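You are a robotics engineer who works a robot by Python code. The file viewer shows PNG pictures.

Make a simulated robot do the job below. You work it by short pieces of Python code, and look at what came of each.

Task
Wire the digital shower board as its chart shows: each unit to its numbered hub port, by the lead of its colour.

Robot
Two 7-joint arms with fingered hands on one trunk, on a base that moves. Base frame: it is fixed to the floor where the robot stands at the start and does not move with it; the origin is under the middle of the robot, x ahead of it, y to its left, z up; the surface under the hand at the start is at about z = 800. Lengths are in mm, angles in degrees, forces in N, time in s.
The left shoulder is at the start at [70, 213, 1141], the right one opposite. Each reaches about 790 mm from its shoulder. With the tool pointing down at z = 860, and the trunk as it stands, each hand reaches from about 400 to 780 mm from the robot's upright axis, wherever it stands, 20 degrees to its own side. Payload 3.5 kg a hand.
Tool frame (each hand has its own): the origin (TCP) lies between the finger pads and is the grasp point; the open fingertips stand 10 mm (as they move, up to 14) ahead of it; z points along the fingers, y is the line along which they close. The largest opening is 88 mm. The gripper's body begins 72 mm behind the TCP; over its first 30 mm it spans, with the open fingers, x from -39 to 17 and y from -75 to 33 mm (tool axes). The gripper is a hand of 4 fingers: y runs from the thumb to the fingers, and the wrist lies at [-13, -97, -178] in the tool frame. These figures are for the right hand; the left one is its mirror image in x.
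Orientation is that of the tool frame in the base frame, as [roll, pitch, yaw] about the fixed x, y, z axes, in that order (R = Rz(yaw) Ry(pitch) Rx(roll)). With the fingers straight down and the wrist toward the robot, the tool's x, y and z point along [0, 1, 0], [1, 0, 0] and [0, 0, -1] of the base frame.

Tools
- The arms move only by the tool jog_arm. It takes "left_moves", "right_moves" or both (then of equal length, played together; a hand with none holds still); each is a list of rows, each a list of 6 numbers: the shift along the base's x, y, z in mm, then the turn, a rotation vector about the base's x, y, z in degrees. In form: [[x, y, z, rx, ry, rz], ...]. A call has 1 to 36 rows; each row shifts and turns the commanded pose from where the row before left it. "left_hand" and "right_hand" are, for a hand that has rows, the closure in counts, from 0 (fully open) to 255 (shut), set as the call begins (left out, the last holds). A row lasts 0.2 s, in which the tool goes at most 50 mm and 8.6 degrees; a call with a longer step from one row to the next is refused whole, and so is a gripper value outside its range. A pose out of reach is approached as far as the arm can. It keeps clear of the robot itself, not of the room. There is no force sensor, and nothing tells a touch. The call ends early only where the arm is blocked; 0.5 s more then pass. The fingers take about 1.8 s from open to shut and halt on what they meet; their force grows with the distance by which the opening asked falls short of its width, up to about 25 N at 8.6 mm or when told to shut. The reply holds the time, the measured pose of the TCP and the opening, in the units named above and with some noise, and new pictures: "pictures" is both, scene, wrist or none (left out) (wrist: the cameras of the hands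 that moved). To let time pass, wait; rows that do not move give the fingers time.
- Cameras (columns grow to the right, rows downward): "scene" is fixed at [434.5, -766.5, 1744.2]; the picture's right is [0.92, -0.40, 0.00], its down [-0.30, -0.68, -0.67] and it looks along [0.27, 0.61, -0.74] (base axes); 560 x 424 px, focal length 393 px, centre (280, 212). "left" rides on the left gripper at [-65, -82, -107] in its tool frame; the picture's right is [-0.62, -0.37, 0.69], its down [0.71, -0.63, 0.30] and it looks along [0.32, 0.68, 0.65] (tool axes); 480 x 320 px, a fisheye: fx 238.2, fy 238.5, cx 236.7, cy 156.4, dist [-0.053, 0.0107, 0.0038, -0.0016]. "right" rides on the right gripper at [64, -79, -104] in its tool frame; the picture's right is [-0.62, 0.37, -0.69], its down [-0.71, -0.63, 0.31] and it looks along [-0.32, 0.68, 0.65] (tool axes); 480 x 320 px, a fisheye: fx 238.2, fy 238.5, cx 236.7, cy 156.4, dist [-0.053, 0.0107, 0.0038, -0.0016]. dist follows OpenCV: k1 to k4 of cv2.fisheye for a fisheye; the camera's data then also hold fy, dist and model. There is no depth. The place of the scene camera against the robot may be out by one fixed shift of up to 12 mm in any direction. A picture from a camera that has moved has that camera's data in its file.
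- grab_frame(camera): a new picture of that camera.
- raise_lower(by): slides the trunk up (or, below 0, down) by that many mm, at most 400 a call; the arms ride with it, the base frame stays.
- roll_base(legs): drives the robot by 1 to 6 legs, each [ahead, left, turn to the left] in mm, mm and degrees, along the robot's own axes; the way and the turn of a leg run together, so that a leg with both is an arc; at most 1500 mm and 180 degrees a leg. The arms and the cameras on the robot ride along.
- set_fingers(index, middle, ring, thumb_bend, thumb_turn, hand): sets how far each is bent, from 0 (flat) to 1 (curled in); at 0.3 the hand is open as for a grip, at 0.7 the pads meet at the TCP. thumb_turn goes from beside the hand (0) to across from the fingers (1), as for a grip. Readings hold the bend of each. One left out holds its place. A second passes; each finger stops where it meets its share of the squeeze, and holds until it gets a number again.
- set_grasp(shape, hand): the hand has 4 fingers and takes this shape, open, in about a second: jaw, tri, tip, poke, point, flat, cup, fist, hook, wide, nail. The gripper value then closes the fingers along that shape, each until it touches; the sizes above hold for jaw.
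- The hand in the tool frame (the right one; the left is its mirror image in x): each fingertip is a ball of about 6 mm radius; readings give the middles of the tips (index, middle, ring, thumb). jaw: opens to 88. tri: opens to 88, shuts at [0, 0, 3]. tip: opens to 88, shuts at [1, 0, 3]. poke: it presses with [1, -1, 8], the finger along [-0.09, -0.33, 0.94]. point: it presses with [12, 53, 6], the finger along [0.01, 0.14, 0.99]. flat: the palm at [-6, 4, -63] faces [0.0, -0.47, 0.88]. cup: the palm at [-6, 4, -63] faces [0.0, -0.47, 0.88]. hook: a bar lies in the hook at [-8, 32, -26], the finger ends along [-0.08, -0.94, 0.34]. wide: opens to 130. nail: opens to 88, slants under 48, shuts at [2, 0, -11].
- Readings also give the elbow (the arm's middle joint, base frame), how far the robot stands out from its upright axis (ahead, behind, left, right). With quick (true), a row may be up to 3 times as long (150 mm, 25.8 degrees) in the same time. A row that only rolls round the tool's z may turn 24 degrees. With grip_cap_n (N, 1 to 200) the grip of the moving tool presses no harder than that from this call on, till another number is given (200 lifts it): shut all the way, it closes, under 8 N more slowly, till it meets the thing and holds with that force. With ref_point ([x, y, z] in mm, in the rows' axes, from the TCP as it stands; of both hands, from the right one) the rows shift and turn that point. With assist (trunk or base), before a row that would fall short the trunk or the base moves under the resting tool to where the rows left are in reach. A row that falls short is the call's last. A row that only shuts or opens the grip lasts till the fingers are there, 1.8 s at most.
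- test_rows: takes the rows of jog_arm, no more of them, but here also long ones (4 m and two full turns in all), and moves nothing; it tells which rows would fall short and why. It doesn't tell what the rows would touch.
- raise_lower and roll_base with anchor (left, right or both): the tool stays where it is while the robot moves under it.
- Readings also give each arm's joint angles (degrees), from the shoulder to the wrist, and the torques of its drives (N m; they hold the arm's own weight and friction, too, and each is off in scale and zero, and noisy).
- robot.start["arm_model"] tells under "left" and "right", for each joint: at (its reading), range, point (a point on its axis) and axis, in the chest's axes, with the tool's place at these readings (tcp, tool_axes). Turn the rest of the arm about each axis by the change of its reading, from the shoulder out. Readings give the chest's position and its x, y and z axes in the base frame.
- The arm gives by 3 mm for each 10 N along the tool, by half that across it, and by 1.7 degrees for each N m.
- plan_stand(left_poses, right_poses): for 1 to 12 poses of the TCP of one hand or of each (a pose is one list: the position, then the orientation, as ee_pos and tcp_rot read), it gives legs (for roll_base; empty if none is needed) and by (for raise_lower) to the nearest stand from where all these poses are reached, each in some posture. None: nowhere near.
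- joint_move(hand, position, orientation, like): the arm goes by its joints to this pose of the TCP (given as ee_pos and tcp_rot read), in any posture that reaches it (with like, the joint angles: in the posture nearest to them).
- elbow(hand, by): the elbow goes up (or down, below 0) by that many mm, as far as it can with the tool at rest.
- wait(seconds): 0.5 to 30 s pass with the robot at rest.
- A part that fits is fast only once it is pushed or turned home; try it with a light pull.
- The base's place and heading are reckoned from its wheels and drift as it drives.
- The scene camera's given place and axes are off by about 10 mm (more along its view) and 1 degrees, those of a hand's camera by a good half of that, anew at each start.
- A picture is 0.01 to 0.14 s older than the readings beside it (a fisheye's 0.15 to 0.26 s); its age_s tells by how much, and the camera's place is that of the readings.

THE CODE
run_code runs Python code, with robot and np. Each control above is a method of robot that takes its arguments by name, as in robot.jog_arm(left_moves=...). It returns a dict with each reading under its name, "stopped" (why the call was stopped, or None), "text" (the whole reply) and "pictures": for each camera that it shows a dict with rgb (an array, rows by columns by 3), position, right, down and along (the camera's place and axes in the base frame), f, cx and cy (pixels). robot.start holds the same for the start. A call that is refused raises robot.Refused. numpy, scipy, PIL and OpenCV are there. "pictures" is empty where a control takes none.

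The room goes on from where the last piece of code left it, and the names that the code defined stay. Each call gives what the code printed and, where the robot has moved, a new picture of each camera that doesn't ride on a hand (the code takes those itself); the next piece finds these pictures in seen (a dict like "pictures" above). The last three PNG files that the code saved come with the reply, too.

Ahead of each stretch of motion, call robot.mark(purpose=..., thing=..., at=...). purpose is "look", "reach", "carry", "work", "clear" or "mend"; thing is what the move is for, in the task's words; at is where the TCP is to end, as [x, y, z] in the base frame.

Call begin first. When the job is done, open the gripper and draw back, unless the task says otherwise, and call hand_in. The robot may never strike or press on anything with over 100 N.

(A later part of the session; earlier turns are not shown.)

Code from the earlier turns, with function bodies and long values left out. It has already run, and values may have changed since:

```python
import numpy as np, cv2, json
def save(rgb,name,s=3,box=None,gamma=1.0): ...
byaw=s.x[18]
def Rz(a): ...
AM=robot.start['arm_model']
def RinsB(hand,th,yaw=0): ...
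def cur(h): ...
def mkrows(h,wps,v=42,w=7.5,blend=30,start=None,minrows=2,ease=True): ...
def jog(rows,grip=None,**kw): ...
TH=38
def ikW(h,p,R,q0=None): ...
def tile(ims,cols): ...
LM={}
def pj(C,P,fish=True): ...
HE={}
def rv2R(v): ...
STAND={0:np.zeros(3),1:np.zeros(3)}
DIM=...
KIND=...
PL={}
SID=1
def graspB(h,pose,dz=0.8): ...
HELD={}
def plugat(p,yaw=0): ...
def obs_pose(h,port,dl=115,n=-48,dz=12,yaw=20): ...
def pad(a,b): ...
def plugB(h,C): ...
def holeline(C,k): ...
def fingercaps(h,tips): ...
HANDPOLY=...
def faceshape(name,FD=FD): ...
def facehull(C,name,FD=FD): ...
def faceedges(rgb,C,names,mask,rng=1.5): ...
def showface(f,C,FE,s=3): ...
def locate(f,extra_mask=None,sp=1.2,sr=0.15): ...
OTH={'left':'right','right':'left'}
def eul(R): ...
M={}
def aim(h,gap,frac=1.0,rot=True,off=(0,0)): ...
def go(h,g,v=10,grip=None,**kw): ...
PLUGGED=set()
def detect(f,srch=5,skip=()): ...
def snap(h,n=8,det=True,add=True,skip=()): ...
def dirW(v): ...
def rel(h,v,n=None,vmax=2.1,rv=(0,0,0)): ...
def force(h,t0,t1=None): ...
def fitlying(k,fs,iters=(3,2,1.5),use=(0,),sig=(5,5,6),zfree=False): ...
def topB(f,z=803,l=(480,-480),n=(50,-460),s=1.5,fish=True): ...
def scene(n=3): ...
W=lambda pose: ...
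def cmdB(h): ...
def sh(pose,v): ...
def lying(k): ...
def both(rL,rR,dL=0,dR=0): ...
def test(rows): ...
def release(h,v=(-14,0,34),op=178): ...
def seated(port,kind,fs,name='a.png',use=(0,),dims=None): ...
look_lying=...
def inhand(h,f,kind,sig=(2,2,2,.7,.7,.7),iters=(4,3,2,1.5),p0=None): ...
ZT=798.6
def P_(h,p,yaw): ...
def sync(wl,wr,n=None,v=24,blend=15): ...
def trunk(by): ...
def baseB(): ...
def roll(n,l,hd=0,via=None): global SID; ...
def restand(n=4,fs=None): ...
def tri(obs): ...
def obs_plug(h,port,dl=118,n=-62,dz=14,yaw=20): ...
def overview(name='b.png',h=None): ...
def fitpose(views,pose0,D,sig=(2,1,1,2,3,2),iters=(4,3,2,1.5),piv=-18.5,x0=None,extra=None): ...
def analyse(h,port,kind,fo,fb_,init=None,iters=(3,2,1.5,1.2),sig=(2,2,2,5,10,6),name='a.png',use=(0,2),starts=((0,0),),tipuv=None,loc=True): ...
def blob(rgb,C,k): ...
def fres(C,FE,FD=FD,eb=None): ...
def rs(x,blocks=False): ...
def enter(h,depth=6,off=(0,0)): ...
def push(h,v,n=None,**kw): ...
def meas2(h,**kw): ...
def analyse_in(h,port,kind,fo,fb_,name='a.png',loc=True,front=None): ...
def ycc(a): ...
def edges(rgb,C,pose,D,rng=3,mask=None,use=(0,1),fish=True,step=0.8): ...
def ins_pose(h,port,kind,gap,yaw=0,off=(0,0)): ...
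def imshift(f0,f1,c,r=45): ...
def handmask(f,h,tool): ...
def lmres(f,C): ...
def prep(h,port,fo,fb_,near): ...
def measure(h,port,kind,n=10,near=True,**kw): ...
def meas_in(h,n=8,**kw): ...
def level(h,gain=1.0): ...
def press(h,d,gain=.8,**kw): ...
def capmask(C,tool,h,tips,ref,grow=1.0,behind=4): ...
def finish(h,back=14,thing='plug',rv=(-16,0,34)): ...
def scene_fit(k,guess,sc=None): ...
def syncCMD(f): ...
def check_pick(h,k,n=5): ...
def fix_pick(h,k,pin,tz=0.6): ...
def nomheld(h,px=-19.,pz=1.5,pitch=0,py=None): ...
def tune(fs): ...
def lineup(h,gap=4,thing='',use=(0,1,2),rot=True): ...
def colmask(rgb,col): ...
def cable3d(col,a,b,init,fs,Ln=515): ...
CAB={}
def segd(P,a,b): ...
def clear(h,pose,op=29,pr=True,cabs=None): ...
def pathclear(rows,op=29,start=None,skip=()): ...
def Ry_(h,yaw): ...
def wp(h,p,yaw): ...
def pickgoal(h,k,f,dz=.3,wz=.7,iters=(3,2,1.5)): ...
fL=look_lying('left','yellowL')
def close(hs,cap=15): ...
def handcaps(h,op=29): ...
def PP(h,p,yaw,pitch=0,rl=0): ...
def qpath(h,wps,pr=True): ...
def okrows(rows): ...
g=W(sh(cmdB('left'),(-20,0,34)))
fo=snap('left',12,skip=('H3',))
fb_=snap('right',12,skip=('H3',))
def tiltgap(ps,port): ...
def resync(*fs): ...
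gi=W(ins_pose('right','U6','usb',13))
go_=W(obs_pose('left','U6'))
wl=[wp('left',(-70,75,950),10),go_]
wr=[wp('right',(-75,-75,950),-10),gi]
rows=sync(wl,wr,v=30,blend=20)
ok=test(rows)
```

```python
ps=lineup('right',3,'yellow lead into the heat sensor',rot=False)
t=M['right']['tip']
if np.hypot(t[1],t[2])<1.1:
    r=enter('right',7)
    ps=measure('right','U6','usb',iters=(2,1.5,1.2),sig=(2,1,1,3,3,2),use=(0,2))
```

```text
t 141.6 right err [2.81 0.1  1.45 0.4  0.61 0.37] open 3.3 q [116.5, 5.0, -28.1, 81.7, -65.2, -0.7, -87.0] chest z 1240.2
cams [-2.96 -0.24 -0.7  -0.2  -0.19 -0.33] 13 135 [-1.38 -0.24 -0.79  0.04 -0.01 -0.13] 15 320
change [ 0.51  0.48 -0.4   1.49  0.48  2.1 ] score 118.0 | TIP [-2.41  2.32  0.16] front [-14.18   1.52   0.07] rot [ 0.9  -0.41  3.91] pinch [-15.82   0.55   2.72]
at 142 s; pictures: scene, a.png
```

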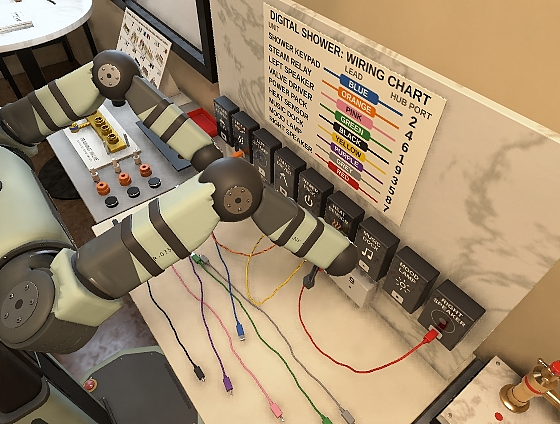

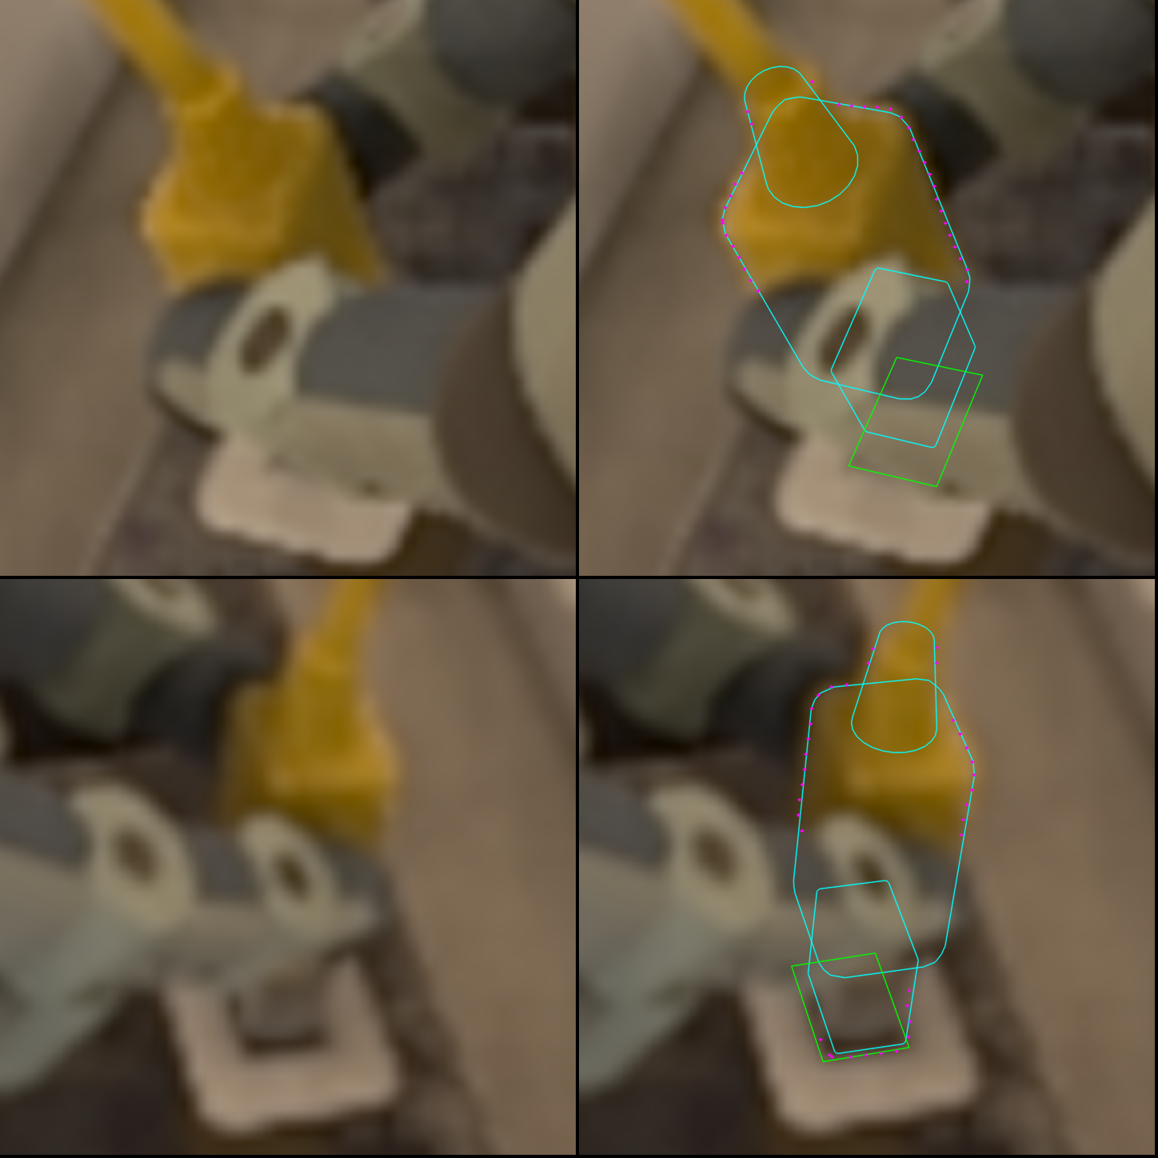

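```python
m=M['right']
ps=analyse('right','U6','usb',m['fo'],m['fb'],iters=(2,1.5,1.2),sig=(1,1,1,2,2,1.2),use=(0,2),loc=False,init=(m['ps'][0]+[-.5,-.5,.4],rv2R([-1.4,-.5,-2.1])@m['ps'][1]))
```

```text
cams [-2.96 -0.24 -0.7  -0.2  -0.19 -0.33] 13 135 [-1.38 -0.24 -0.79  0.04 -0.01 -0.13] 15 320
change [ 0.28 -0.36 -0.2   1.27  0.32  0.2 ] score 112.0 | TIP [-2.59  1.15  0.28] front [-14.38   0.73   0.17] rot [ 0.74 -0.53  2.03] pinch [-15.6    0.8    2.64]
at 142 s; pictures: a.png
```

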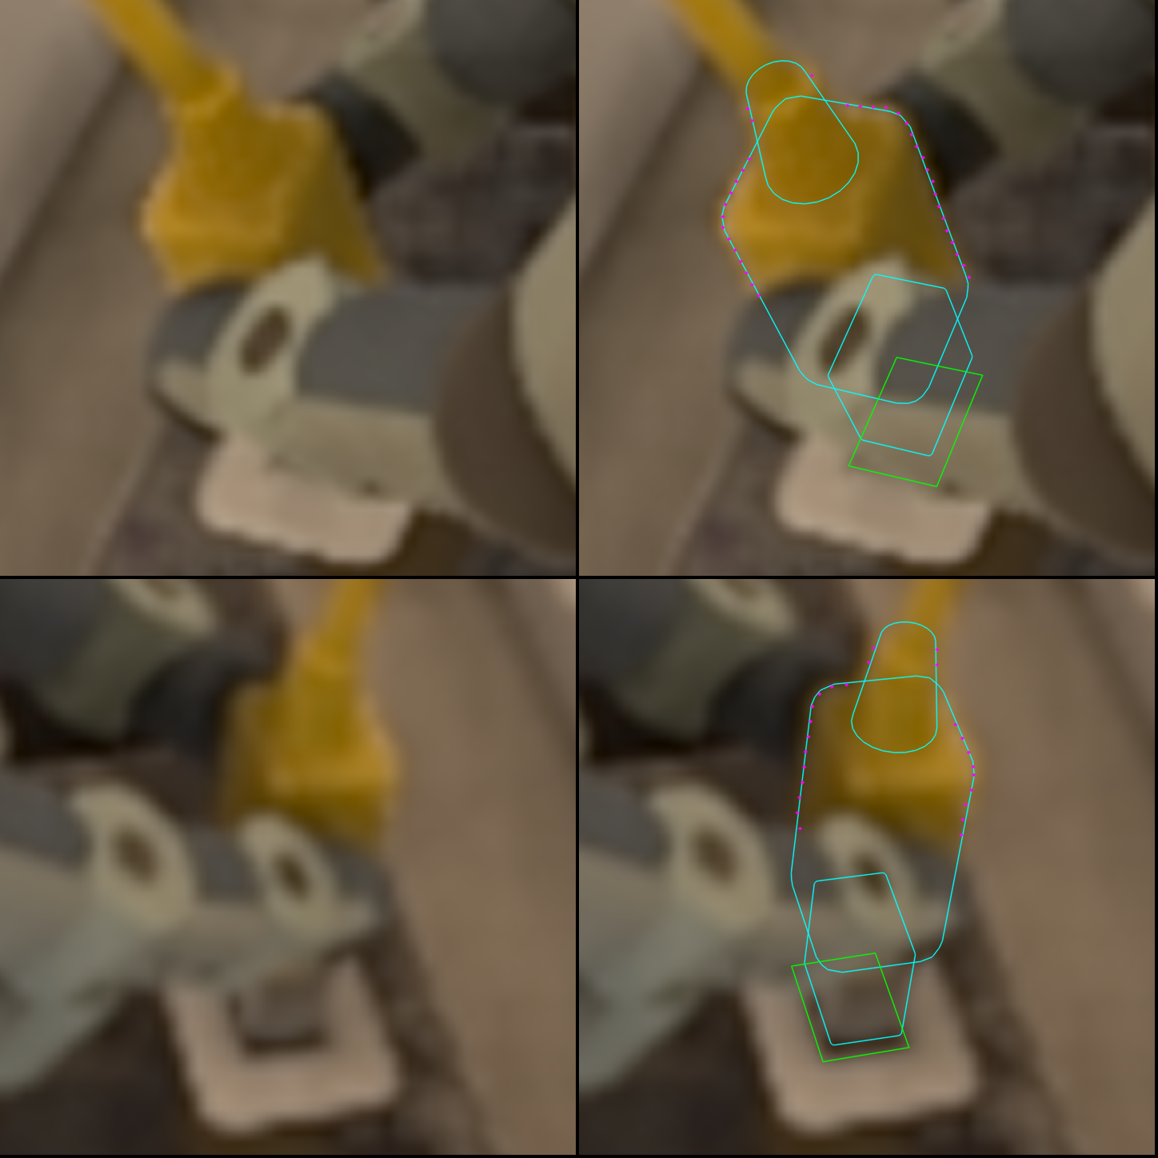

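```python
r=enter('right',8,off=(.2,0))
ps=measure('right','U6','usb',iters=(2,1.5,1.2),sig=(2,1,1,3,3,2),use=(0,2))
```

```text
t 143.4 right err [-0.84  0.39 -0.36  0.38  0.71  0.37] open 4.2 q [115.4, 5.6, -27.3, 78.4, -64.5, -1.7, -85.2] chest z 1240.1
[[1.2, 9.8, 4.5], [-0.7, -12.0, 2.9]] F [1.9  0.62 0.47]
cams [-1.56 -0.22  0.54 -0.19 -0.21 -0.3 ] 14 110 [-1.33 -0.28 -0.76 -0.01 -0.11 -0.31] 15 294
change [-1.19  0.11  0.19 -0.82 -0.37 -0.83] score 110.0 | TIP [ 4.7   0.92 -0.25] front [-7.09  0.67 -0.42] rot [-0.06 -0.83  1.23] pinch [-14.4    0.71   2.44]
at 144 s; pictures: scene, a.png
```

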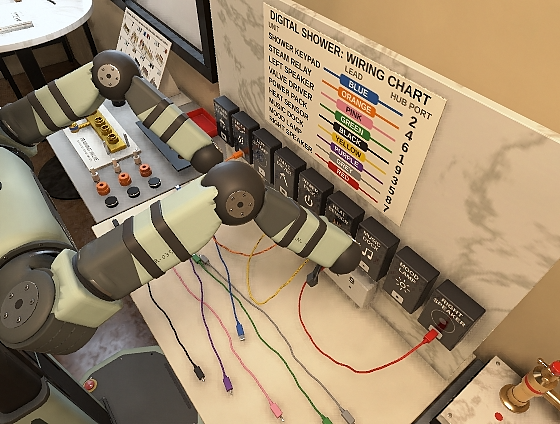

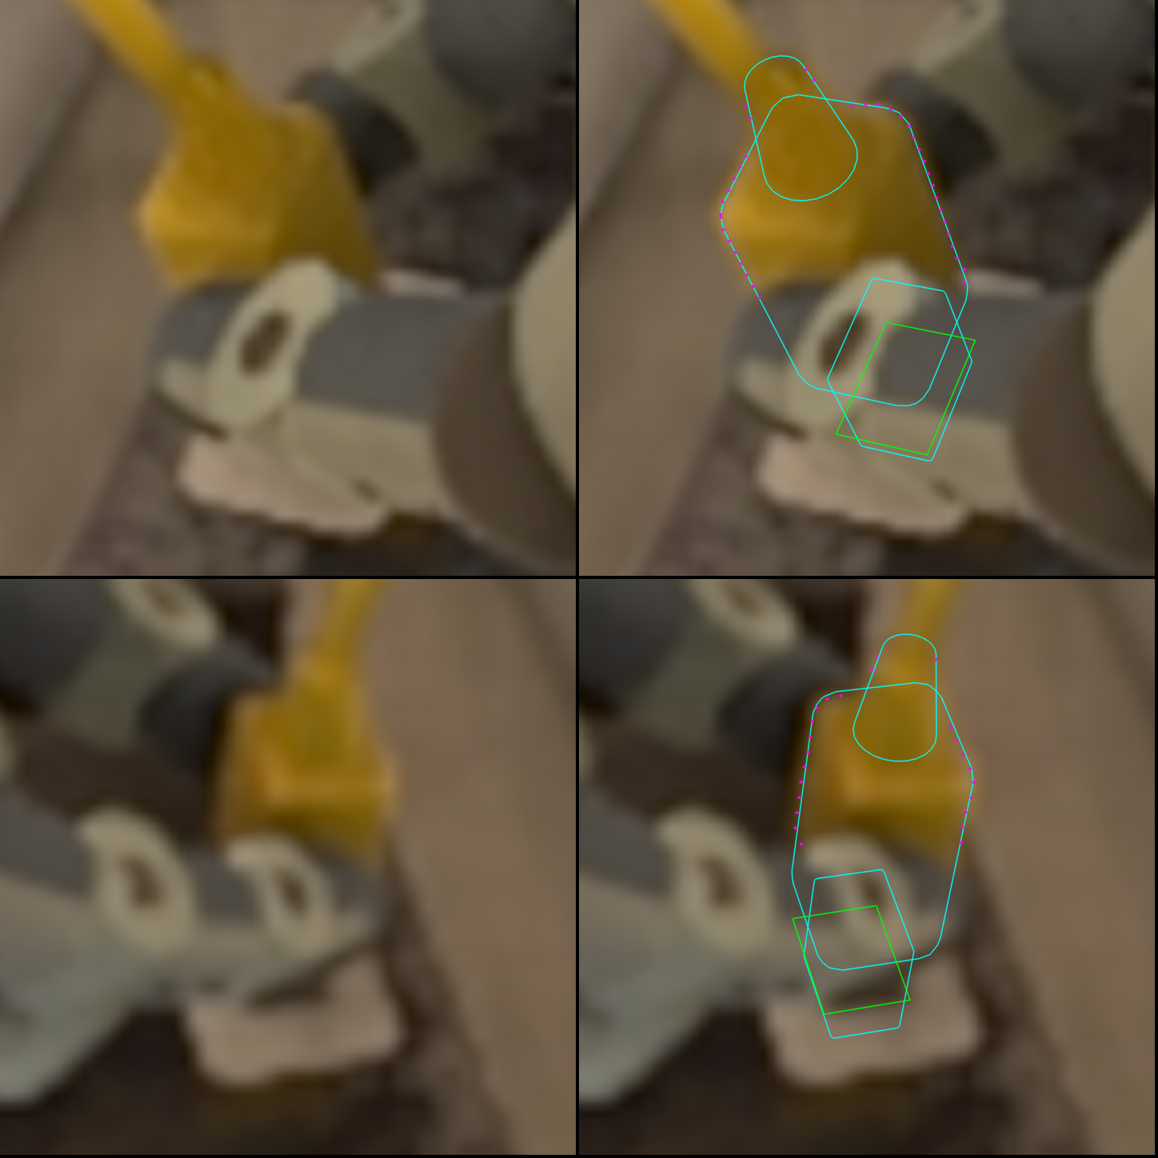

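```python
r=push('right',[12.5,-1.5,0.3],n=5)
ps=meas_in('right');print('gap',tiltgap(ps,'U6'))
```

```text
t 145.0 right err [-5.38  0.71  1.04  0.34  1.01  0.57] open 4.1 q [113.8, 6.8, -26.5, 73.8, -64.3, -3.8, -82.7] chest z 1241.3
[[1.2, 9.8, 4.5], [1.2, -10.8, 3.3]] F [11.73 -2.39 -0.31]
IN: score 107.0 front [-0.53  0.01 -0.16] +- 0.13 depth 11.3 rot [-1.79  0.13  2.69] pinch [-12.71   0.18   3.  ]
gap 0.19141292945987484
at 145 s; pictures: scene, a.png
```

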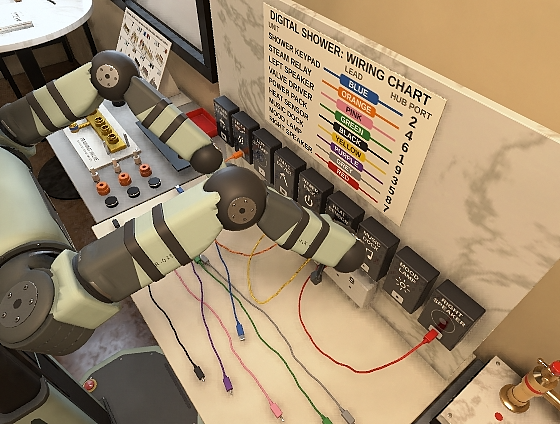

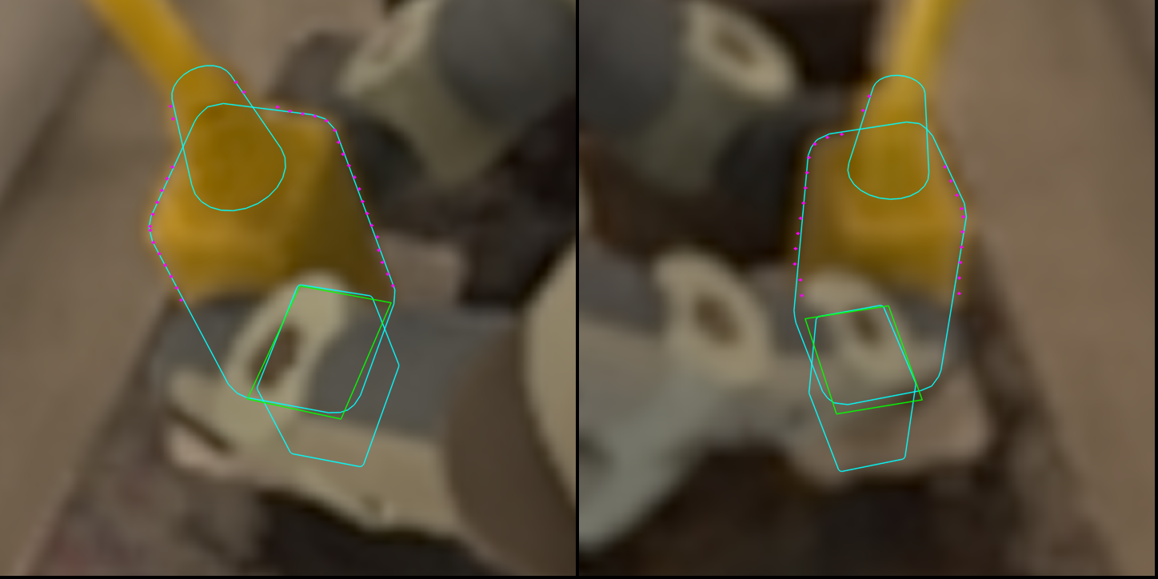

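```python
r=press('right',3,.9)
ps=meas_in('right',front=0);print('gap',tiltgap(ps,'U6'))
def finish(h,back,thing,rv=(-16,0,34),lat=(0,0)):
    m=M[h];port,kind=m['port'],m['kind']
    robot.mark(purpose='work',thing='light pull on the '+thing,at=[float(v) for v in cur(h)[0]])
    push(h,[-back,lat[0],lat[1]],n=4);ps=meas_in(h,front=0,name='b.png');g=tiltgap(ps,port);print('gap',round(g,2))
    if g>0.5 or ps[0][0]-LM[port][0]<-0.8: print('CHECK: not flush after the pull');return False
    return letgo(h,rv)
def letgo(h,rv=(-16,0,34)):
    m=M[h];port,kind=m['port'],m['kind']
    release(h,rv);PLUGGED.add(port)
    fo=snap(h,skip=(port,));fb_=snap(OTH[h],skip=(port,));prep(h,port,fo,fb_,True)
    seated(port,kind,[fo,fb_],use=(0,2));M['last']=(fo,fb_);return True
```

```text
level [-0.    0.77  0.1 ]
t 145.7 right err [-6.85 -0.38  0.94  0.29  1.3   0.37] open 4.1 q [113.5, 6.8, -26.2, 72.9, -64.1, -4.1, -82.1] chest z 1239.7
[[1.2, 9.8, 4.5], [1.9, -11.2, 3.2]] F [15.95 -1.49 -1.34]
IN: score 109.0 front [-0.55  0.15  0.02] +- 0.13 depth 11.2 rot [-2.55  0.01  1.38] pinch [-12.25   0.1    3.14]
gap 0.382658915864248
at 146 s; pictures: scene, a.png
```

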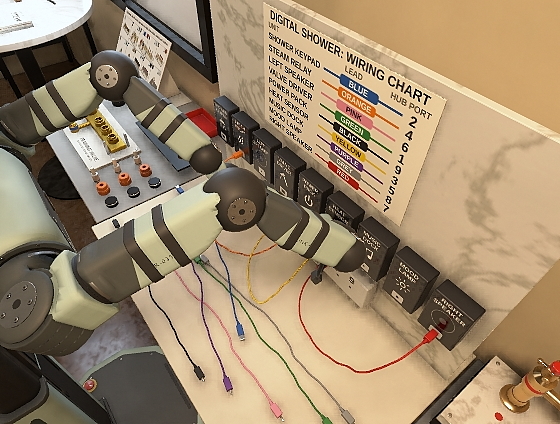

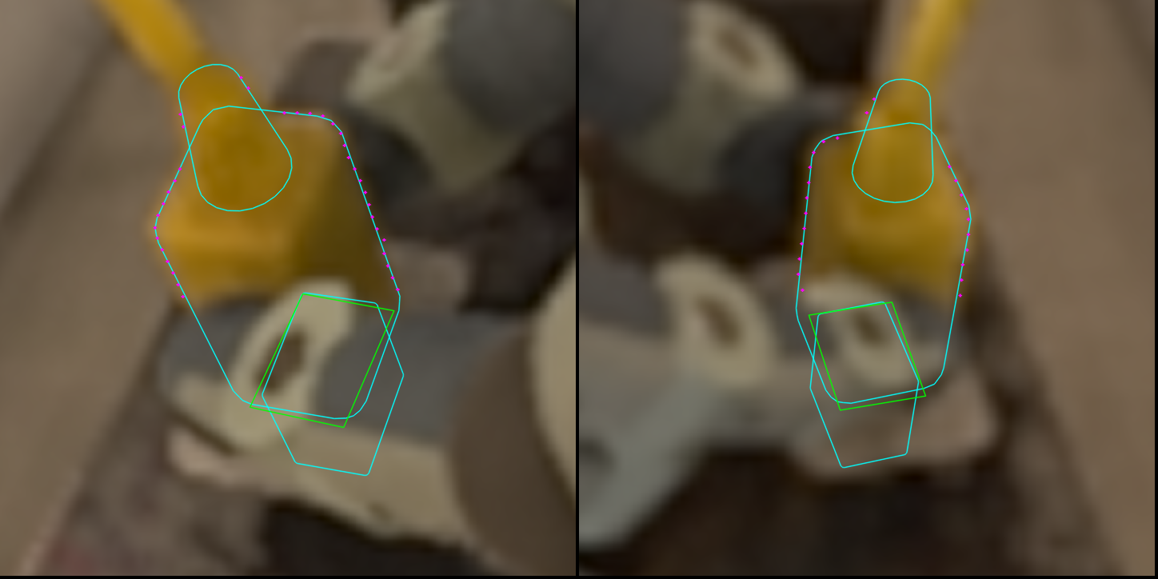

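```python
ok=finish('right',11.5,'yellow plug in the heat sensor',lat=(.8,0))
print(ok,PLUGGED)
sc=scene(5);save(topB(sc,fish=False),'c.png',1)
```

```text
t 146.9 right err [1.66 0.87 0.34 0.37 0.81 0.27] open 3.6 q [114.9, 6.1, -27.1, 76.9, -64.5, -2.3, -84.5] chest z 1239.8
[[-0.5, 10.2, 4.1], [-1.1, -11.6, 3.0]] F [-0.27 -1.85  1.56]
IN: score 104.0 front [-0.34 -0.02 -0.1 ] +- 0.12 depth 11.5 rot [-2.43 -0.11  0.93] pinch [-14.93   0.24   2.56]
gap 0.21
t 149.6 right err [ 1.3   0.25 -0.56  0.4   0.61  0.27] open 28.4 q [121.3, 4.3, -29.4, 83.9, -66.2, -3.0, -85.5] chest z 1240.8
U6 front [-0.36  0.02  0.12] rot [-3.55 -0.88  1.32]
True {'U2', 'U6', 'H3', 'H7', 'U9', 'H4'}
at 150 s; pictures: scene, b.png, a.png, c.png
```

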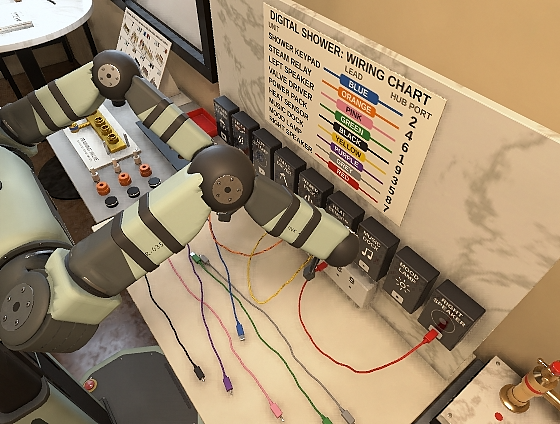

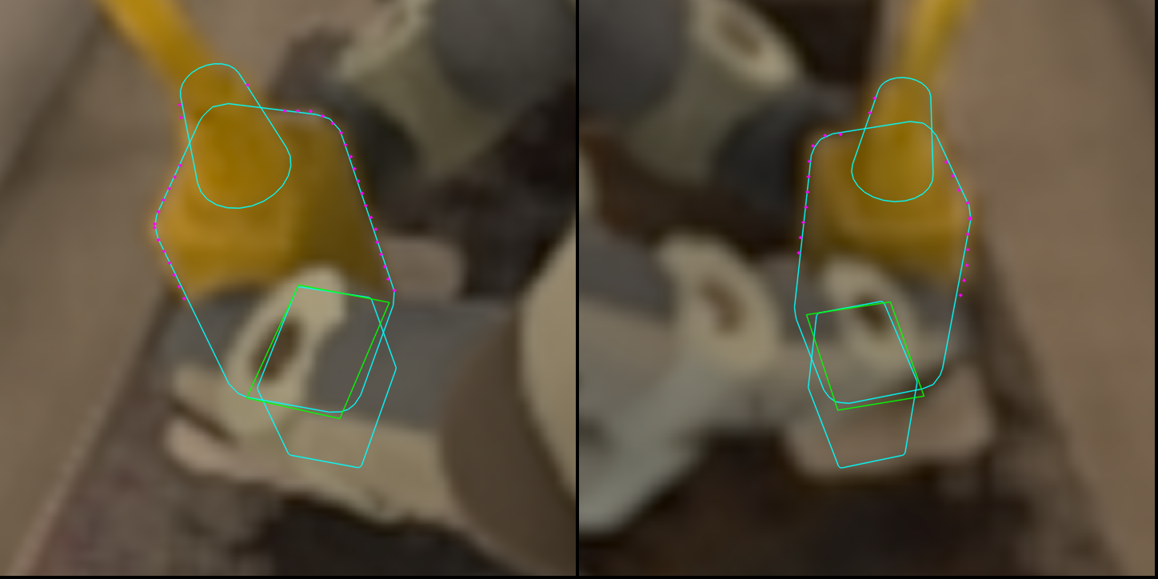

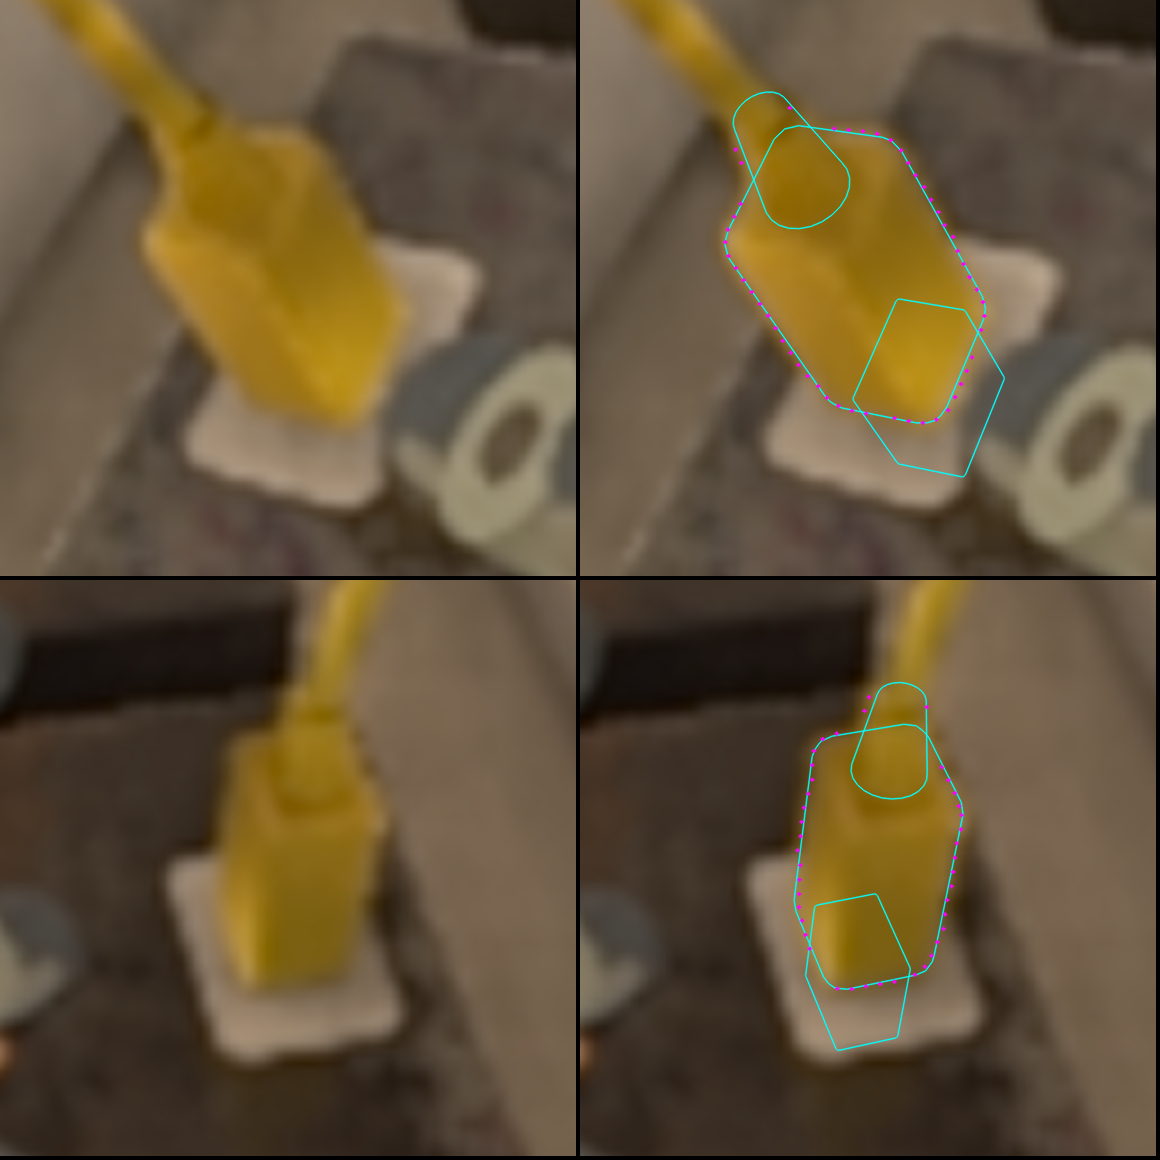

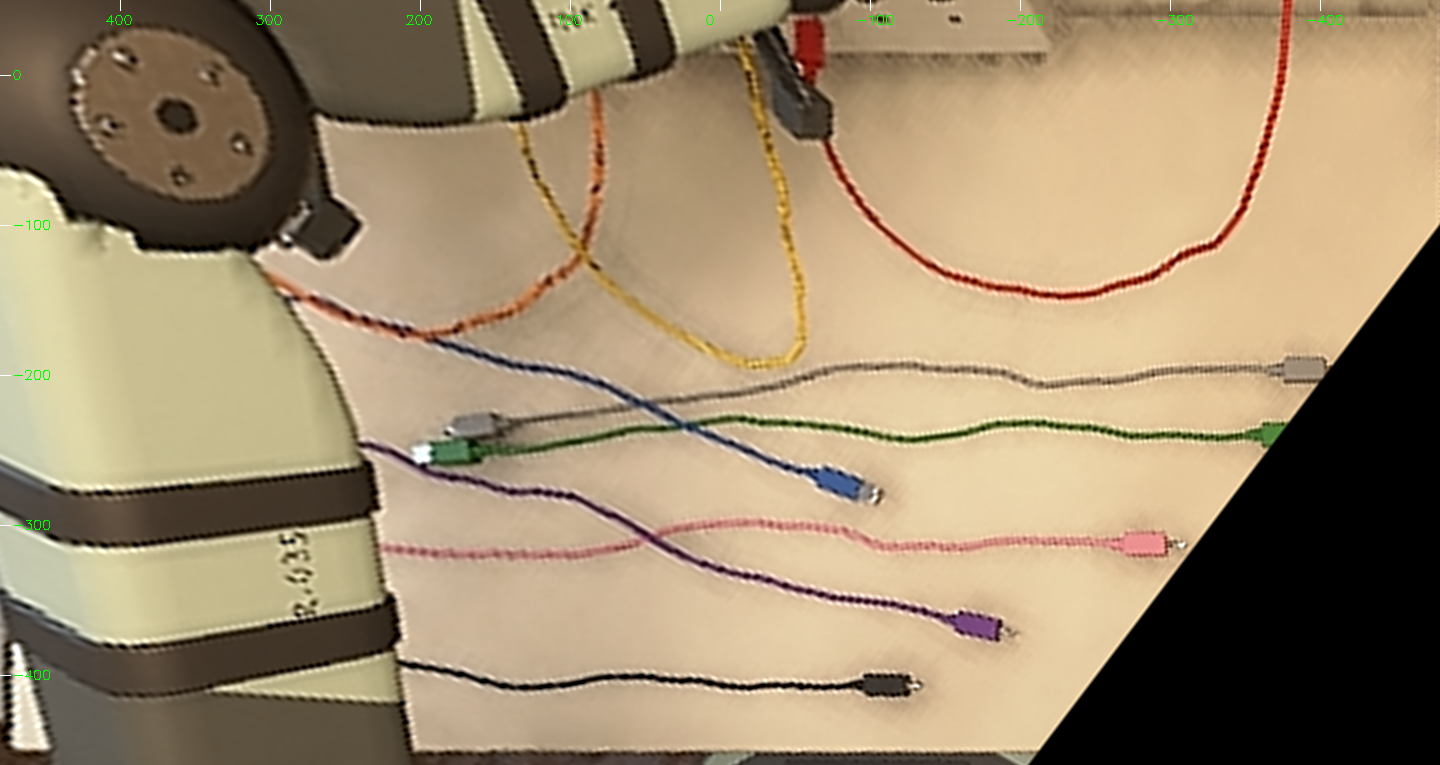

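```python
fo,fb_=M['last']
CAB['yellow']=cable3d('yellow',LM['H3']+[-38,0,0],LM['U6']+[-38,0,0],[(-110,80,850),(-170,30,825),(-205,-40,815),(-170,-80,880),(-110,-95,950)],[fo,fb_,sc],450)
PLUGB={}
def plugline(port): return np.array([LM[port]+[-x,0,0] for x in (4,12,20,28,34)])
def obstacles(skip=()):
    P=[c for k,c in CAB.items() if k not in skip];r=[np.full(len(c),2.5) for c in P]
    for p in PLUGGED: P.append(plugline(p));r.append(np.full(5,8.))
    return np.vstack(P),np.concatenate(r)
def capsB(h,pose,op=29,arm=None):
    c=[(pose[0]+pose[1]@a,pose[0]+pose[1]@b,r) for a,b,r in handcaps(h,op)]
    return c
def cappts(c,n=5):
    t=np.linspace(0,1,n)[:,None];return np.vstack([a+(b-a)*t for a,b,r in c]),np.repeat([r for a,b,r in c],n)
def mind(c,P,r): return min((segd(P,a,b)-r-rr).min() for a,b,rr in c)
def camB(h,pose): return pose[0]+pose[1]@HE[h][0],pose[1]@HE[h][1]
HD={h:cv2.distanceTransform((~HANDPOLY[h]).astype(np.uint8),cv2.DIST_L2,3) for h in HANDPOLY}
def ikB(h,pose,q0,base=None,dz=0):
    p,R=W(pose)
    if base is not None:
        b=baseB();p=p-Rz(byaw-STAND[SID][2])@np.array([base[0]-b[0],base[1]-b[1],0])
    q,e=ikW(h,p-[0,0,dz],R,q0);lo,hi=np.array(AM[h]['range']).T
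    return q,e,np.minimum(q-lo,hi-q).min()
def wpose(h,x):
    return np.array(x[:3],float),Rz(x[3])@rv2R([0,x[4],0])@rv2R([x[5],0,0])@RinsB(h,TH,0)
def evalwatch(h,x,port,ipose,kind,holds=False,pr=False,ob=None):
    pose=wpose(h,x);c=capsB(h,pose,9 if holds else 29);P,r=ob or obstacles();ci=capsB(OTH[h],ipose,9);sg=1 if h=='left' else -1
    if holds: c=c+[(pose[0]+pose[1]@(HELD[h][0]+HELD[h][1]@[12,0,0]),pose[0]+pose[1]@(HELD[h][0]+HELD[h][1]@[-36,0,0]),8)]
    cp,cr=cappts(c);dc=mind(c,P,r);dh=mind(ci,cp,cr);db=-(cp[:,0]+cr).max();dt=(cp[:,2]-cr).min()-ZT
    C=camB(h,pose);S=LM[port];v=C[0]-S;dist=np.linalg.norm(v);az=np.degrees(np.arctan2(sg*v[1],-v[0]));el=np.degrees(np.arcsin(v[2]/dist))
    im=99
    for T in (S,S+[-50,0,0]):
        u=pj(C,T);e=min(u[0],479-u[0],u[1],319-u[1],245-np.hypot(u[0]-237,u[1]-157))
        if e>0: e=min(e,HD[h][int(u[1]),int(u[0])]+4)
        im=min(im,e)
    los=min(mind([(T+(C[0]-T)*.06,C[0],0)],P,r) for T in (S+[-3,0,0],S+[-40,0,0]))
    los2=mind([(S+[-5,0,0],C[0],0)],*cappts(ci))
    los3=min(mind([(T,T+(C[0]-T)*.85,0)],*cappts(c[:-1 if not holds else -2]+c[-1:]*holds)) for T in (S+[-3,0,0],S+[-40,0,0]))
    hinge=lambda v:max(v,0)
    cost=dist/40+hinge(20-dc)*.5+hinge(32-dh)*.5+hinge(22-db)+hinge(22-dt)+hinge(34-az)*.3+hinge(az-55)*.2+hinge(22-im)*.3+hinge(6-los)*.5+hinge(3-los2)*.7+hinge(8-los3)*.3+hinge(el-22)*.1+((x[3]*sg-20)/35)**2+(x[4]/18)**2+(x[5]/18)**2
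    if pr: print(np.round(x),'cost %.1f dist %.0f az %.0f el %.0f | cable %.0f hand %.0f board %.0f table %.0f | img %.0f los %.0f %.0f %.0f'%(cost,dist,az,el,dc,dh,db,dt,im,los,los2,los3))
    return cost
def findwatch(h,port,ipose,kind,holds=False,N=500,seed=0,top=4,base=None,skip=()):
    from scipy.optimize import minimize
    rng=np.random.default_rng(seed);sg=1 if h=='left' else -1;ob=obstacles(skip);S=LM[port]
    X=np.c_[rng.uniform(-230,-40,N),S[1]+sg*rng.uniform(70,260,N),S[2]+rng.uniform(-30,90,N),sg*rng.uniform(-15,50,N),rng.normal(0,10,N),rng.normal(0,10,N)]
    f=lambda x:evalwatch(h,x,port,ipose,kind,holds,ob=ob)
    cs=np.array([f(x) for x in X]);out=[]
    for i in np.argsort(cs)[:top]:
        s=minimize(f,X[i],method='Nelder-Mead',options=dict(maxfev=220,initial_simplex=X[i]+np.vstack([np.zeros(6),np.diag([15,15,15,8,6,6])])));out.append((s.fun,s.x))
    out.sort(key=lambda o:o[0])
    for c,x in out:
        evalwatch(h,x,port,ipose,kind,holds,True,ob);q,e,mg=ikB(h,wpose(h,x),[110,5,sg*15,90,sg*-10,10,-90],base);print('     ik',q.round(),round(e,1))
    return [x for c,x in out]
import time
HELD['right']=nomheld('right',-18,1.6,pitch=-3);HELD['left']=nomheld('left',-18,1.6,pitch=-3)
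ip=ins_pose('right','H2','usb',4);clear('right',ip,9)
evalwatch('left',[-48,250,883,20,0,0],'H2',ip,'usb',pr=True)
t0=time.time();XW=findwatch('left','H2',ip,'usb',True);print(time.time()-t0)
```

```text
yellow len 508.0
[[ -38.   90.  871.]
 [ -80.   89.  861.]
 [-122.   78.  841.]
 [-158.   49.  820.]
 [-183.    8.  809.]
 [-194.  -34.  813.]
 [-191.  -66.  833.]
 [-176.  -82.  864.]
 [-155.  -91.  897.]
 [-134.  -99.  928.]
 [-106. -103.  956.]
 [ -70. -101.  981.]]
right [-36. 136. 875.] {'yellow': (22, 9, [-46.0, 90.0, 870.0])}
[-48 250 883  20   0   0] cost 20.8 dist 243 az 38 el 13 | cable 0 hand 24 board 33 table 74 | img 37 los 23 1 20
[-59. 331. 834.  29.  -0.  -3.] cost 7.3 dist 289 az 45 el 0 | cable 20 hand 107 board 22 table 22 | img 22 los 14 7 38
     ik [  97.   20.    7.   91.  -32.   31. -104.] 0.0
[-62. 332. 834.  29.   4.  -0.] cost 7.3 dist 289 az 46 el 3 | cable 20 hand 107 board 26 table 22 | img 22 los 11 7 37
     ik [ 99.  20.   7.  91. -26.  26. -99.] 0.1
[-59. 331. 835.  27.   7.   1.] cost 7.3 dist 287 az 47 el 4 | cable 20 hand 107 board 22 table 22 | img 22 los 11 7 37
     ik [100.  20.   8.  89. -24.  21. -97.] 0.0
[-59. 339. 835.  28.   0.   5.] cost 7.4 dist 289 az 47 el 3 | cable 21 hand 108 board 22 table 23 | img 22 los 14 7 36
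     ik [101.  17.   6.  92. -20.  29. -99.] 0.1
4.384377717971802
at 150 s; pictures: none, as the robot has not moved
```

```python
def predloop(U,H):
    span=LM[U][1]-LM[H][1]
    if abs(span)>225: P=CAB0['orange'];s=(P[:,1]-45)/255
    else: P=CAB0['yellow'];s=(P[:,1]-90)/-190
    Q=P.copy();Q[:,1]=LM[H][1]+s*span
    if abs(span)<120: Q[:,0]=-38+(Q[:,0]+38)*1.12
    return Q
CAB0=dict(CAB);PL0=set(PLUGGED)
LEAD=dict(blue=('U1','H2'),green=('U4','H1'),pink=('U3','H6'),black=('U5','H9'),purple=('U7','H5'),grey=('U8','H8'))
def rollpose(h,port,kind,gap,rl):
    p,R=ins_pose(h,port,kind,gap);A=rv2R([rl,0,0]);return LM[port]+A@(p-LM[port]),A@R
def assume(done):
    CAB.clear();CAB.update(CAB0);PLUGGED.clear();PLUGGED.update(PL0)
    for k in done: CAB[k]=predloop(*LEAD[k]);PLUGGED.update(LEAD[k])
def hubclear(h,k,done,rolls=(-40,-30,-20,-10,0,10,20,30,40)):
    assume(done);P,r=obstacles();port=LEAD[k][1];o=[]
    for rl in (rolls if KIND[k]!='usb' else (0,)):
        o.append((rl,round(min(mind(capsB(h,rollpose(h,port,KIND[k],g,rl),op),P,r) for g,op in((8,9),(-DIM[KIND[k]]['sl'],29))))))
    return o
for k,h,dn in (('grey','left',['blue']),('grey','right',['blue']),('grey','left',['blue','black']),('grey','left',['blue','purple']),('black','right',['blue']),('black','right',['blue','grey']),('black','right',['blue','grey','purple']),
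  ('purple','left',['blue']),('purple','left',['blue','black']),('purple','left',['blue','green']),('purple','left',['blue','green','black']),('pink','right',['blue']),('pink','right',['blue','purple']),('pink','right',['blue','purple','black','green']),('pink','left',['blue','purple','green']),('green','right',['blue']),('green','right',['blue','pink']),('green','right',['blue','black','purple']),('green','left',['blue'])):
    print(k,h,dn,hubclear(h,k,dn))
assume(['blue']);ip=ins_pose('right','H1','usb',4);_=findwatch('left','H1',ip,'usb',True)
assume([])
```

```text
grey left ['blue'] [(-40, -11), (-30, -6), (-20, 0), (-10, -10), (0, -21), (10, -31), (20, -14), (30, -4), (40, -1)]
grey right ['blue'] [(-40, -29), (-30, -14), (-20, -7), (-10, 0), (0, 5), (10, 9), (20, 12), (30, 14), (40, 18)]
grey left ['blue', 'black'] [(-40, -14), (-30, -32), (-20, -21), (-10, -10), (0, -21), (10, -31), (20, -14), (30, -10), (40, -10)]
grey left ['blue', 'purple'] [(-40, -11), (-30, -6), (-20, 0), (-10, -10), (0, -21), (10, -31), (20, -14), (30, -4), (40, -1)]
black right ['blue'] [(-40, 14), (-30, 24), (-20, 30), (-10, 36), (0, 43), (10, 49), (20, 34), (30, 6), (40, -19)]
black right ['blue', 'grey'] [(-40, -10), (-30, -12), (-20, -7), (-10, 0), (0, 5), (10, -7), (20, -29), (30, -29), (40, -19)]
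black right ['blue', 'grey', 'purple'] [(-40, -10), (-30, -12), (-20, -24), (-10, -26), (0, -17), (10, -7), (20, -29), (30, -29), (40, -19)]
purple left ['blue'] [(-40, -11), (-30, -6), (-20, 1), (-10, 4), (0, 7), (10, 10), (20, 12), (30, 15), (40, 19)]
purple left ['blue', 'black'] [(-40, -11), (-30, -6), (-20, 1), (-10, 0), (0, -8), (10, -18), (20, -24), (30, -25), (40, -7)]
purple left ['blue', 'green'] [(-40, -11), (-30, -13), (-20, -32), (-10, -23), (0, -15), (10, -2), (20, 12), (30, 15), (40, 19)]
purple left ['blue', 'green', 'black'] [(-40, -11), (-30, -13), (-20, -32), (-10, -23), (0, -15), (10, -18), (20, -24), (30, -25), (40, -7)]
pink right ['blue'] [(-40, 13), (-30, -1), (-20, -13), (-10, -11), (0, -32), (10, -27), (20, -10), (30, -4), (40, -9)]
pink right ['blue', 'purple'] [(-40, -10), (-30, -12), (-20, -13), (-10, -11), (0, -32), (10, -27), (20, -10), (30, -33), (40, -27)]
pink right ['blue', 'purple', 'black', 'green'] [(-40, -17), (-30, -12), (-20, -13), (-10, -11), (0, -32), (10, -27), (20, -10), (30, -33), (40, -27)]
pink left ['blue', 'purple', 'green'] [(-40, -14), (-30, -34), (-20, -20), (-10, 4), (0, 7), (10, 2), (20, -5), (30, -10), (40, -10)]
green right ['blue'] [(0, 9)]
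green right ['blue', 'pink'] [(0, -4)]
green right ['blue', 'black', 'purple'] [(0, 9)]
green left ['blue'] [(0, -9)]
[-77. 350. 971.  24.  -5.  -3.] cost 8.3 dist 319 az 40 el 24 | cable 20 hand 103 board 39 table 158 | img 46 los 6 4 55
     ik [ 124.   28.   -0.  114.  -31.   27. -114.] 0.0
[-80. 348. 962.  13.  -8.  -5.] cost 8.5 dist 328 az 45 el 20 | cable 20 hand 102 board 41 table 149 | img 72 los 6 7 45
     ik [ 119.   31.   -3.  108.  -44.   16. -128.] 0.0
[-154.  430.  871.   36.   -1.   -1.] cost 9.8 dist 384 az 39 el 6 | cable 20 hand 178 board 120 table 59 | img 26 los 11 3 43
     ik [ 108.   36.   -8.  113.  -47.   37. -124.] 0.2
[-148.  435.  864.   34.    2.   -2.] cost 9.8 dist 386 az 41 el 6 | cable 20 hand 182 board 113 table 53 | img 27 los 16 4 42
     ik [ 107.   38.   -7.  109.  -45.   29. -121.] 0.0
at 150 s; pictures: none, as the robot has not moved
```

```python
import itertools
def hubclear2(h,k,done,rolls=range(-45,50,5)):
    assume(done);port=LEAD[k][1];o=[]
    Pc=np.vstack(list(CAB.values()));Pp=np.vstack([plugline(p) for p in PLUGGED])
    near=np.min(np.linalg.norm(Pc[:,None]-Pp[None],axis=2),1)
    for rl in (rolls if KIND[k]!='usb' else (0,)):
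        dc=dp=99
        for g,op in((8,9),(-DIM[KIND[k]]['sl'],24)):
            c=capsB(h,rollpose(h,port,KIND[k],g,rl),op);dc=min(dc,mind(c,Pc,2.5));dp=min(dp,mind(c,Pp,7.5))
        o.append((min(dc+10,2*(dp-2),22)-abs(rl)*.08,rl,round(dc),round(dp)))
    return max(o)
ks=['grey','black','purple','pink','green'];HH=dict(grey='left',black='right',purple='left',pink='right',green='right');TB={}
for k in ks:
    oth=[x for x in ks if x!=k]
    for n in range(5):
        for dn in itertools.combinations(oth,n): TB[k,frozenset(dn)]=hubclear2(HH[k],k,['blue']+list(dn))
res=[]
for pm in itertools.permutations(ks):
    v=[TB[k,frozenset(pm[:i])] for i,k in enumerate(pm)];res.append((min(x[0] for x in v)+.15*sum(x[0] for x in v),pm,[x[1:] for x in v]))
res.sort(key=lambda x:-x[0])
for x in res[:14]: print(round(x[0],1),x[1],x[2])
assume([])
```

```text
14.3 ('grey', 'pink', 'black', 'purple', 'green') [(45, 3, 22), (-40, 13, 21), (0, 6, 8), (-10, 0, 7), (0, -4, 12)]
14.3 ('pink', 'grey', 'black', 'purple', 'green') [(-40, 13, 21), (45, 3, 22), (0, 6, 8), (-10, 0, 7), (0, -4, 12)]
10.7 ('grey', 'black', 'pink', 'purple', 'green') [(45, 3, 22), (0, 6, 8), (-30, -3, 14), (-10, 0, 7), (0, -4, 12)]
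10.2 ('grey', 'green', 'pink', 'purple', 'black') [(45, 3, 22), (0, 20, 12), (-40, 13, 21), (10, -2, 4), (10, -7, 12)]
10.2 ('green', 'grey', 'pink', 'purple', 'black') [(0, 20, 12), (45, 3, 22), (-40, 13, 21), (10, -2, 4), (10, -7, 12)]
10.2 ('green', 'pink', 'grey', 'purple', 'black') [(0, 20, 12), (-40, 13, 21), (45, 3, 22), (10, -2, 4), (10, -7, 12)]
10.0 ('grey', 'pink', 'purple', 'black', 'green') [(45, 3, 22), (-40, 13, 21), (0, 15, 9), (10, -7, 12), (0, -4, 12)]
10.0 ('grey', 'pink', 'purple', 'green', 'black') [(45, 3, 22), (-40, 13, 21), (0, 15, 9), (0, -4, 12), (10, -7, 12)]
10.0 ('pink', 'grey', 'purple', 'black', 'green') [(-40, 13, 21), (45, 3, 22), (0, 15, 9), (10, -7, 12), (0, -4, 12)]
10.0 ('pink', 'grey', 'purple', 'green', 'black') [(-40, 13, 21), (45, 3, 22), (0, 15, 9), (0, -4, 12), (10, -7, 12)]
9.7 ('pink', 'black', 'grey', 'purple', 'green') [(-40, 13, 21), (0, 44, 46), (-15, -8, 5), (-10, 0, 7), (0, -4, 12)]
9.7 ('pink', 'black', 'purple', 'grey', 'green') [(-40, 13, 21), (0, 44, 46), (-10, 0, 7), (-15, -8, 5), (0, -4, 12)]
9.7 ('pink', 'black', 'purple', 'green', 'grey') [(-40, 13, 21), (0, 44, 46), (-10, 0, 7), (0, -4, 12), (-15, -8, 5)]
9.6 ('green', 'pink', 'purple', 'grey', 'black') [(0, 20, 12), (-40, 13, 21), (10, -2, 4), (40, -1, 16), (10, -7, 12)]
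at 150 s; pictures: none, as the robot has not moved
```

```python
im=scene_fit('blueR',[-278,-97,-105],sc)
PL['blueL']=np.array([-160.,461,90]);ps,Es=fitlying('blueL',[fL],iters=(5,3,2,1.5),zfree=True);print(PL['blueL'],ps[0])
syncCMD(fo);syncCMD(fb_)
gL=graspB('left',lying('blueL'),.3);gR=graspB('right',lying('blueR'),.3)
rL=mkrows('left',[wp('left',(-90,120,1030),25),wp('left',(-130,330,1035),50),wp('left',(-160,440,930),85),W(sh(gL,[0,0,28]))],v=46)
rR=mkrows('right',[wp('right',(-140,-120,1020),-40),wp('right',(-255,-100,920),-95),W(sh(gR,[0,0,50])),W(sh(gR,[0,0,24]))],v=34)
rows=both(rL,rR,0,2);ok=test(rows);pathclear(rows)
save(im,'a.png',1)
```

```text
blueR [-276.63  -91.89 -109.17]
[-158.41  463.96   91.16] [-158.41  463.96  806.26]
19 rows: ['every row is in reach']
  left cables {} max n -41 min z 826
  right cables {'yellow': (3, (29, 0, [-46.0, -100.0, 988.0]))} max n -24 min z 822
at 150 s; pictures: scene, a.png
```

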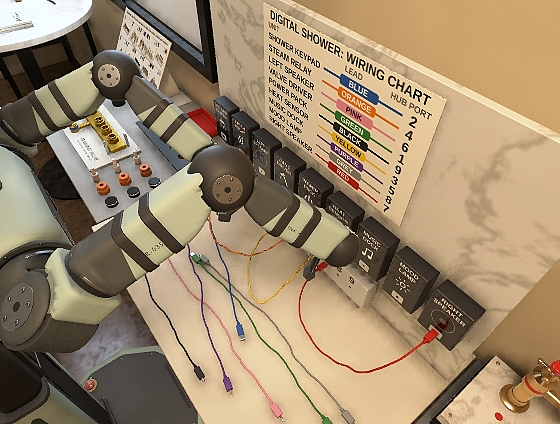

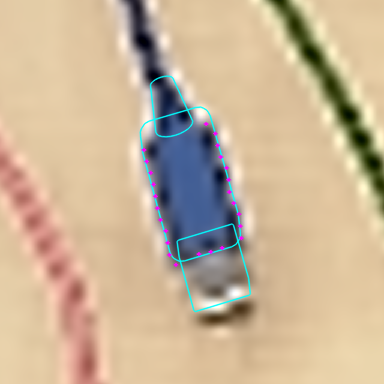

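```python
robot.mark(purpose='reach',thing='blue lead, both plugs',at=[float(v) for v in W(gR)[0]])
r=jog(rows)
fL=look_lying('left','blueL',iters=(8,5,4,3,2,1.5));fR=look_lying('right','blueR')
save(tile([fL['im'],fR['im']],2),'a.png',1)
save(np.hstack([fL['rgb'],fR['rgb']]),'b.png',1.6,gamma=.8)
```

```text
t 155.7 left err [ 3.62  1.01  1.03 -0.13  0.13  0.26] open 25.4 q [98.5, 7.6, 17.4, 103.2, 57.1, 41.7, 1.2] chest z 1239.2
t 155.7 right err [ 0.37  0.75  4.63  0.1  -0.01  0.17] open 28.4 q [94.1, -23.6, 25.3, 108.3, 76.2, 8.9, 47.5] chest z 1239.2
blueL [-158.69  463.51   91.29] moved [-0.28 -0.45  0.13] z 806.46 cam d [-0.8  -0.28 -0.17  0.01 -0.03 -0.01] ['U1'] [('U1', 32), ('U1p', 81)]
blueR [-276.59  -95.05 -109.38] moved [ 0.03 -3.16 -0.21] z 805.15 cam d [-0.81  0.84 -1.9   0.01 -0.01 -0.03] ['D8', 'U8', 'H9', 'D9'] [('U6p', 26)]
at 156 s; pictures: scene, a.png, b.png
```

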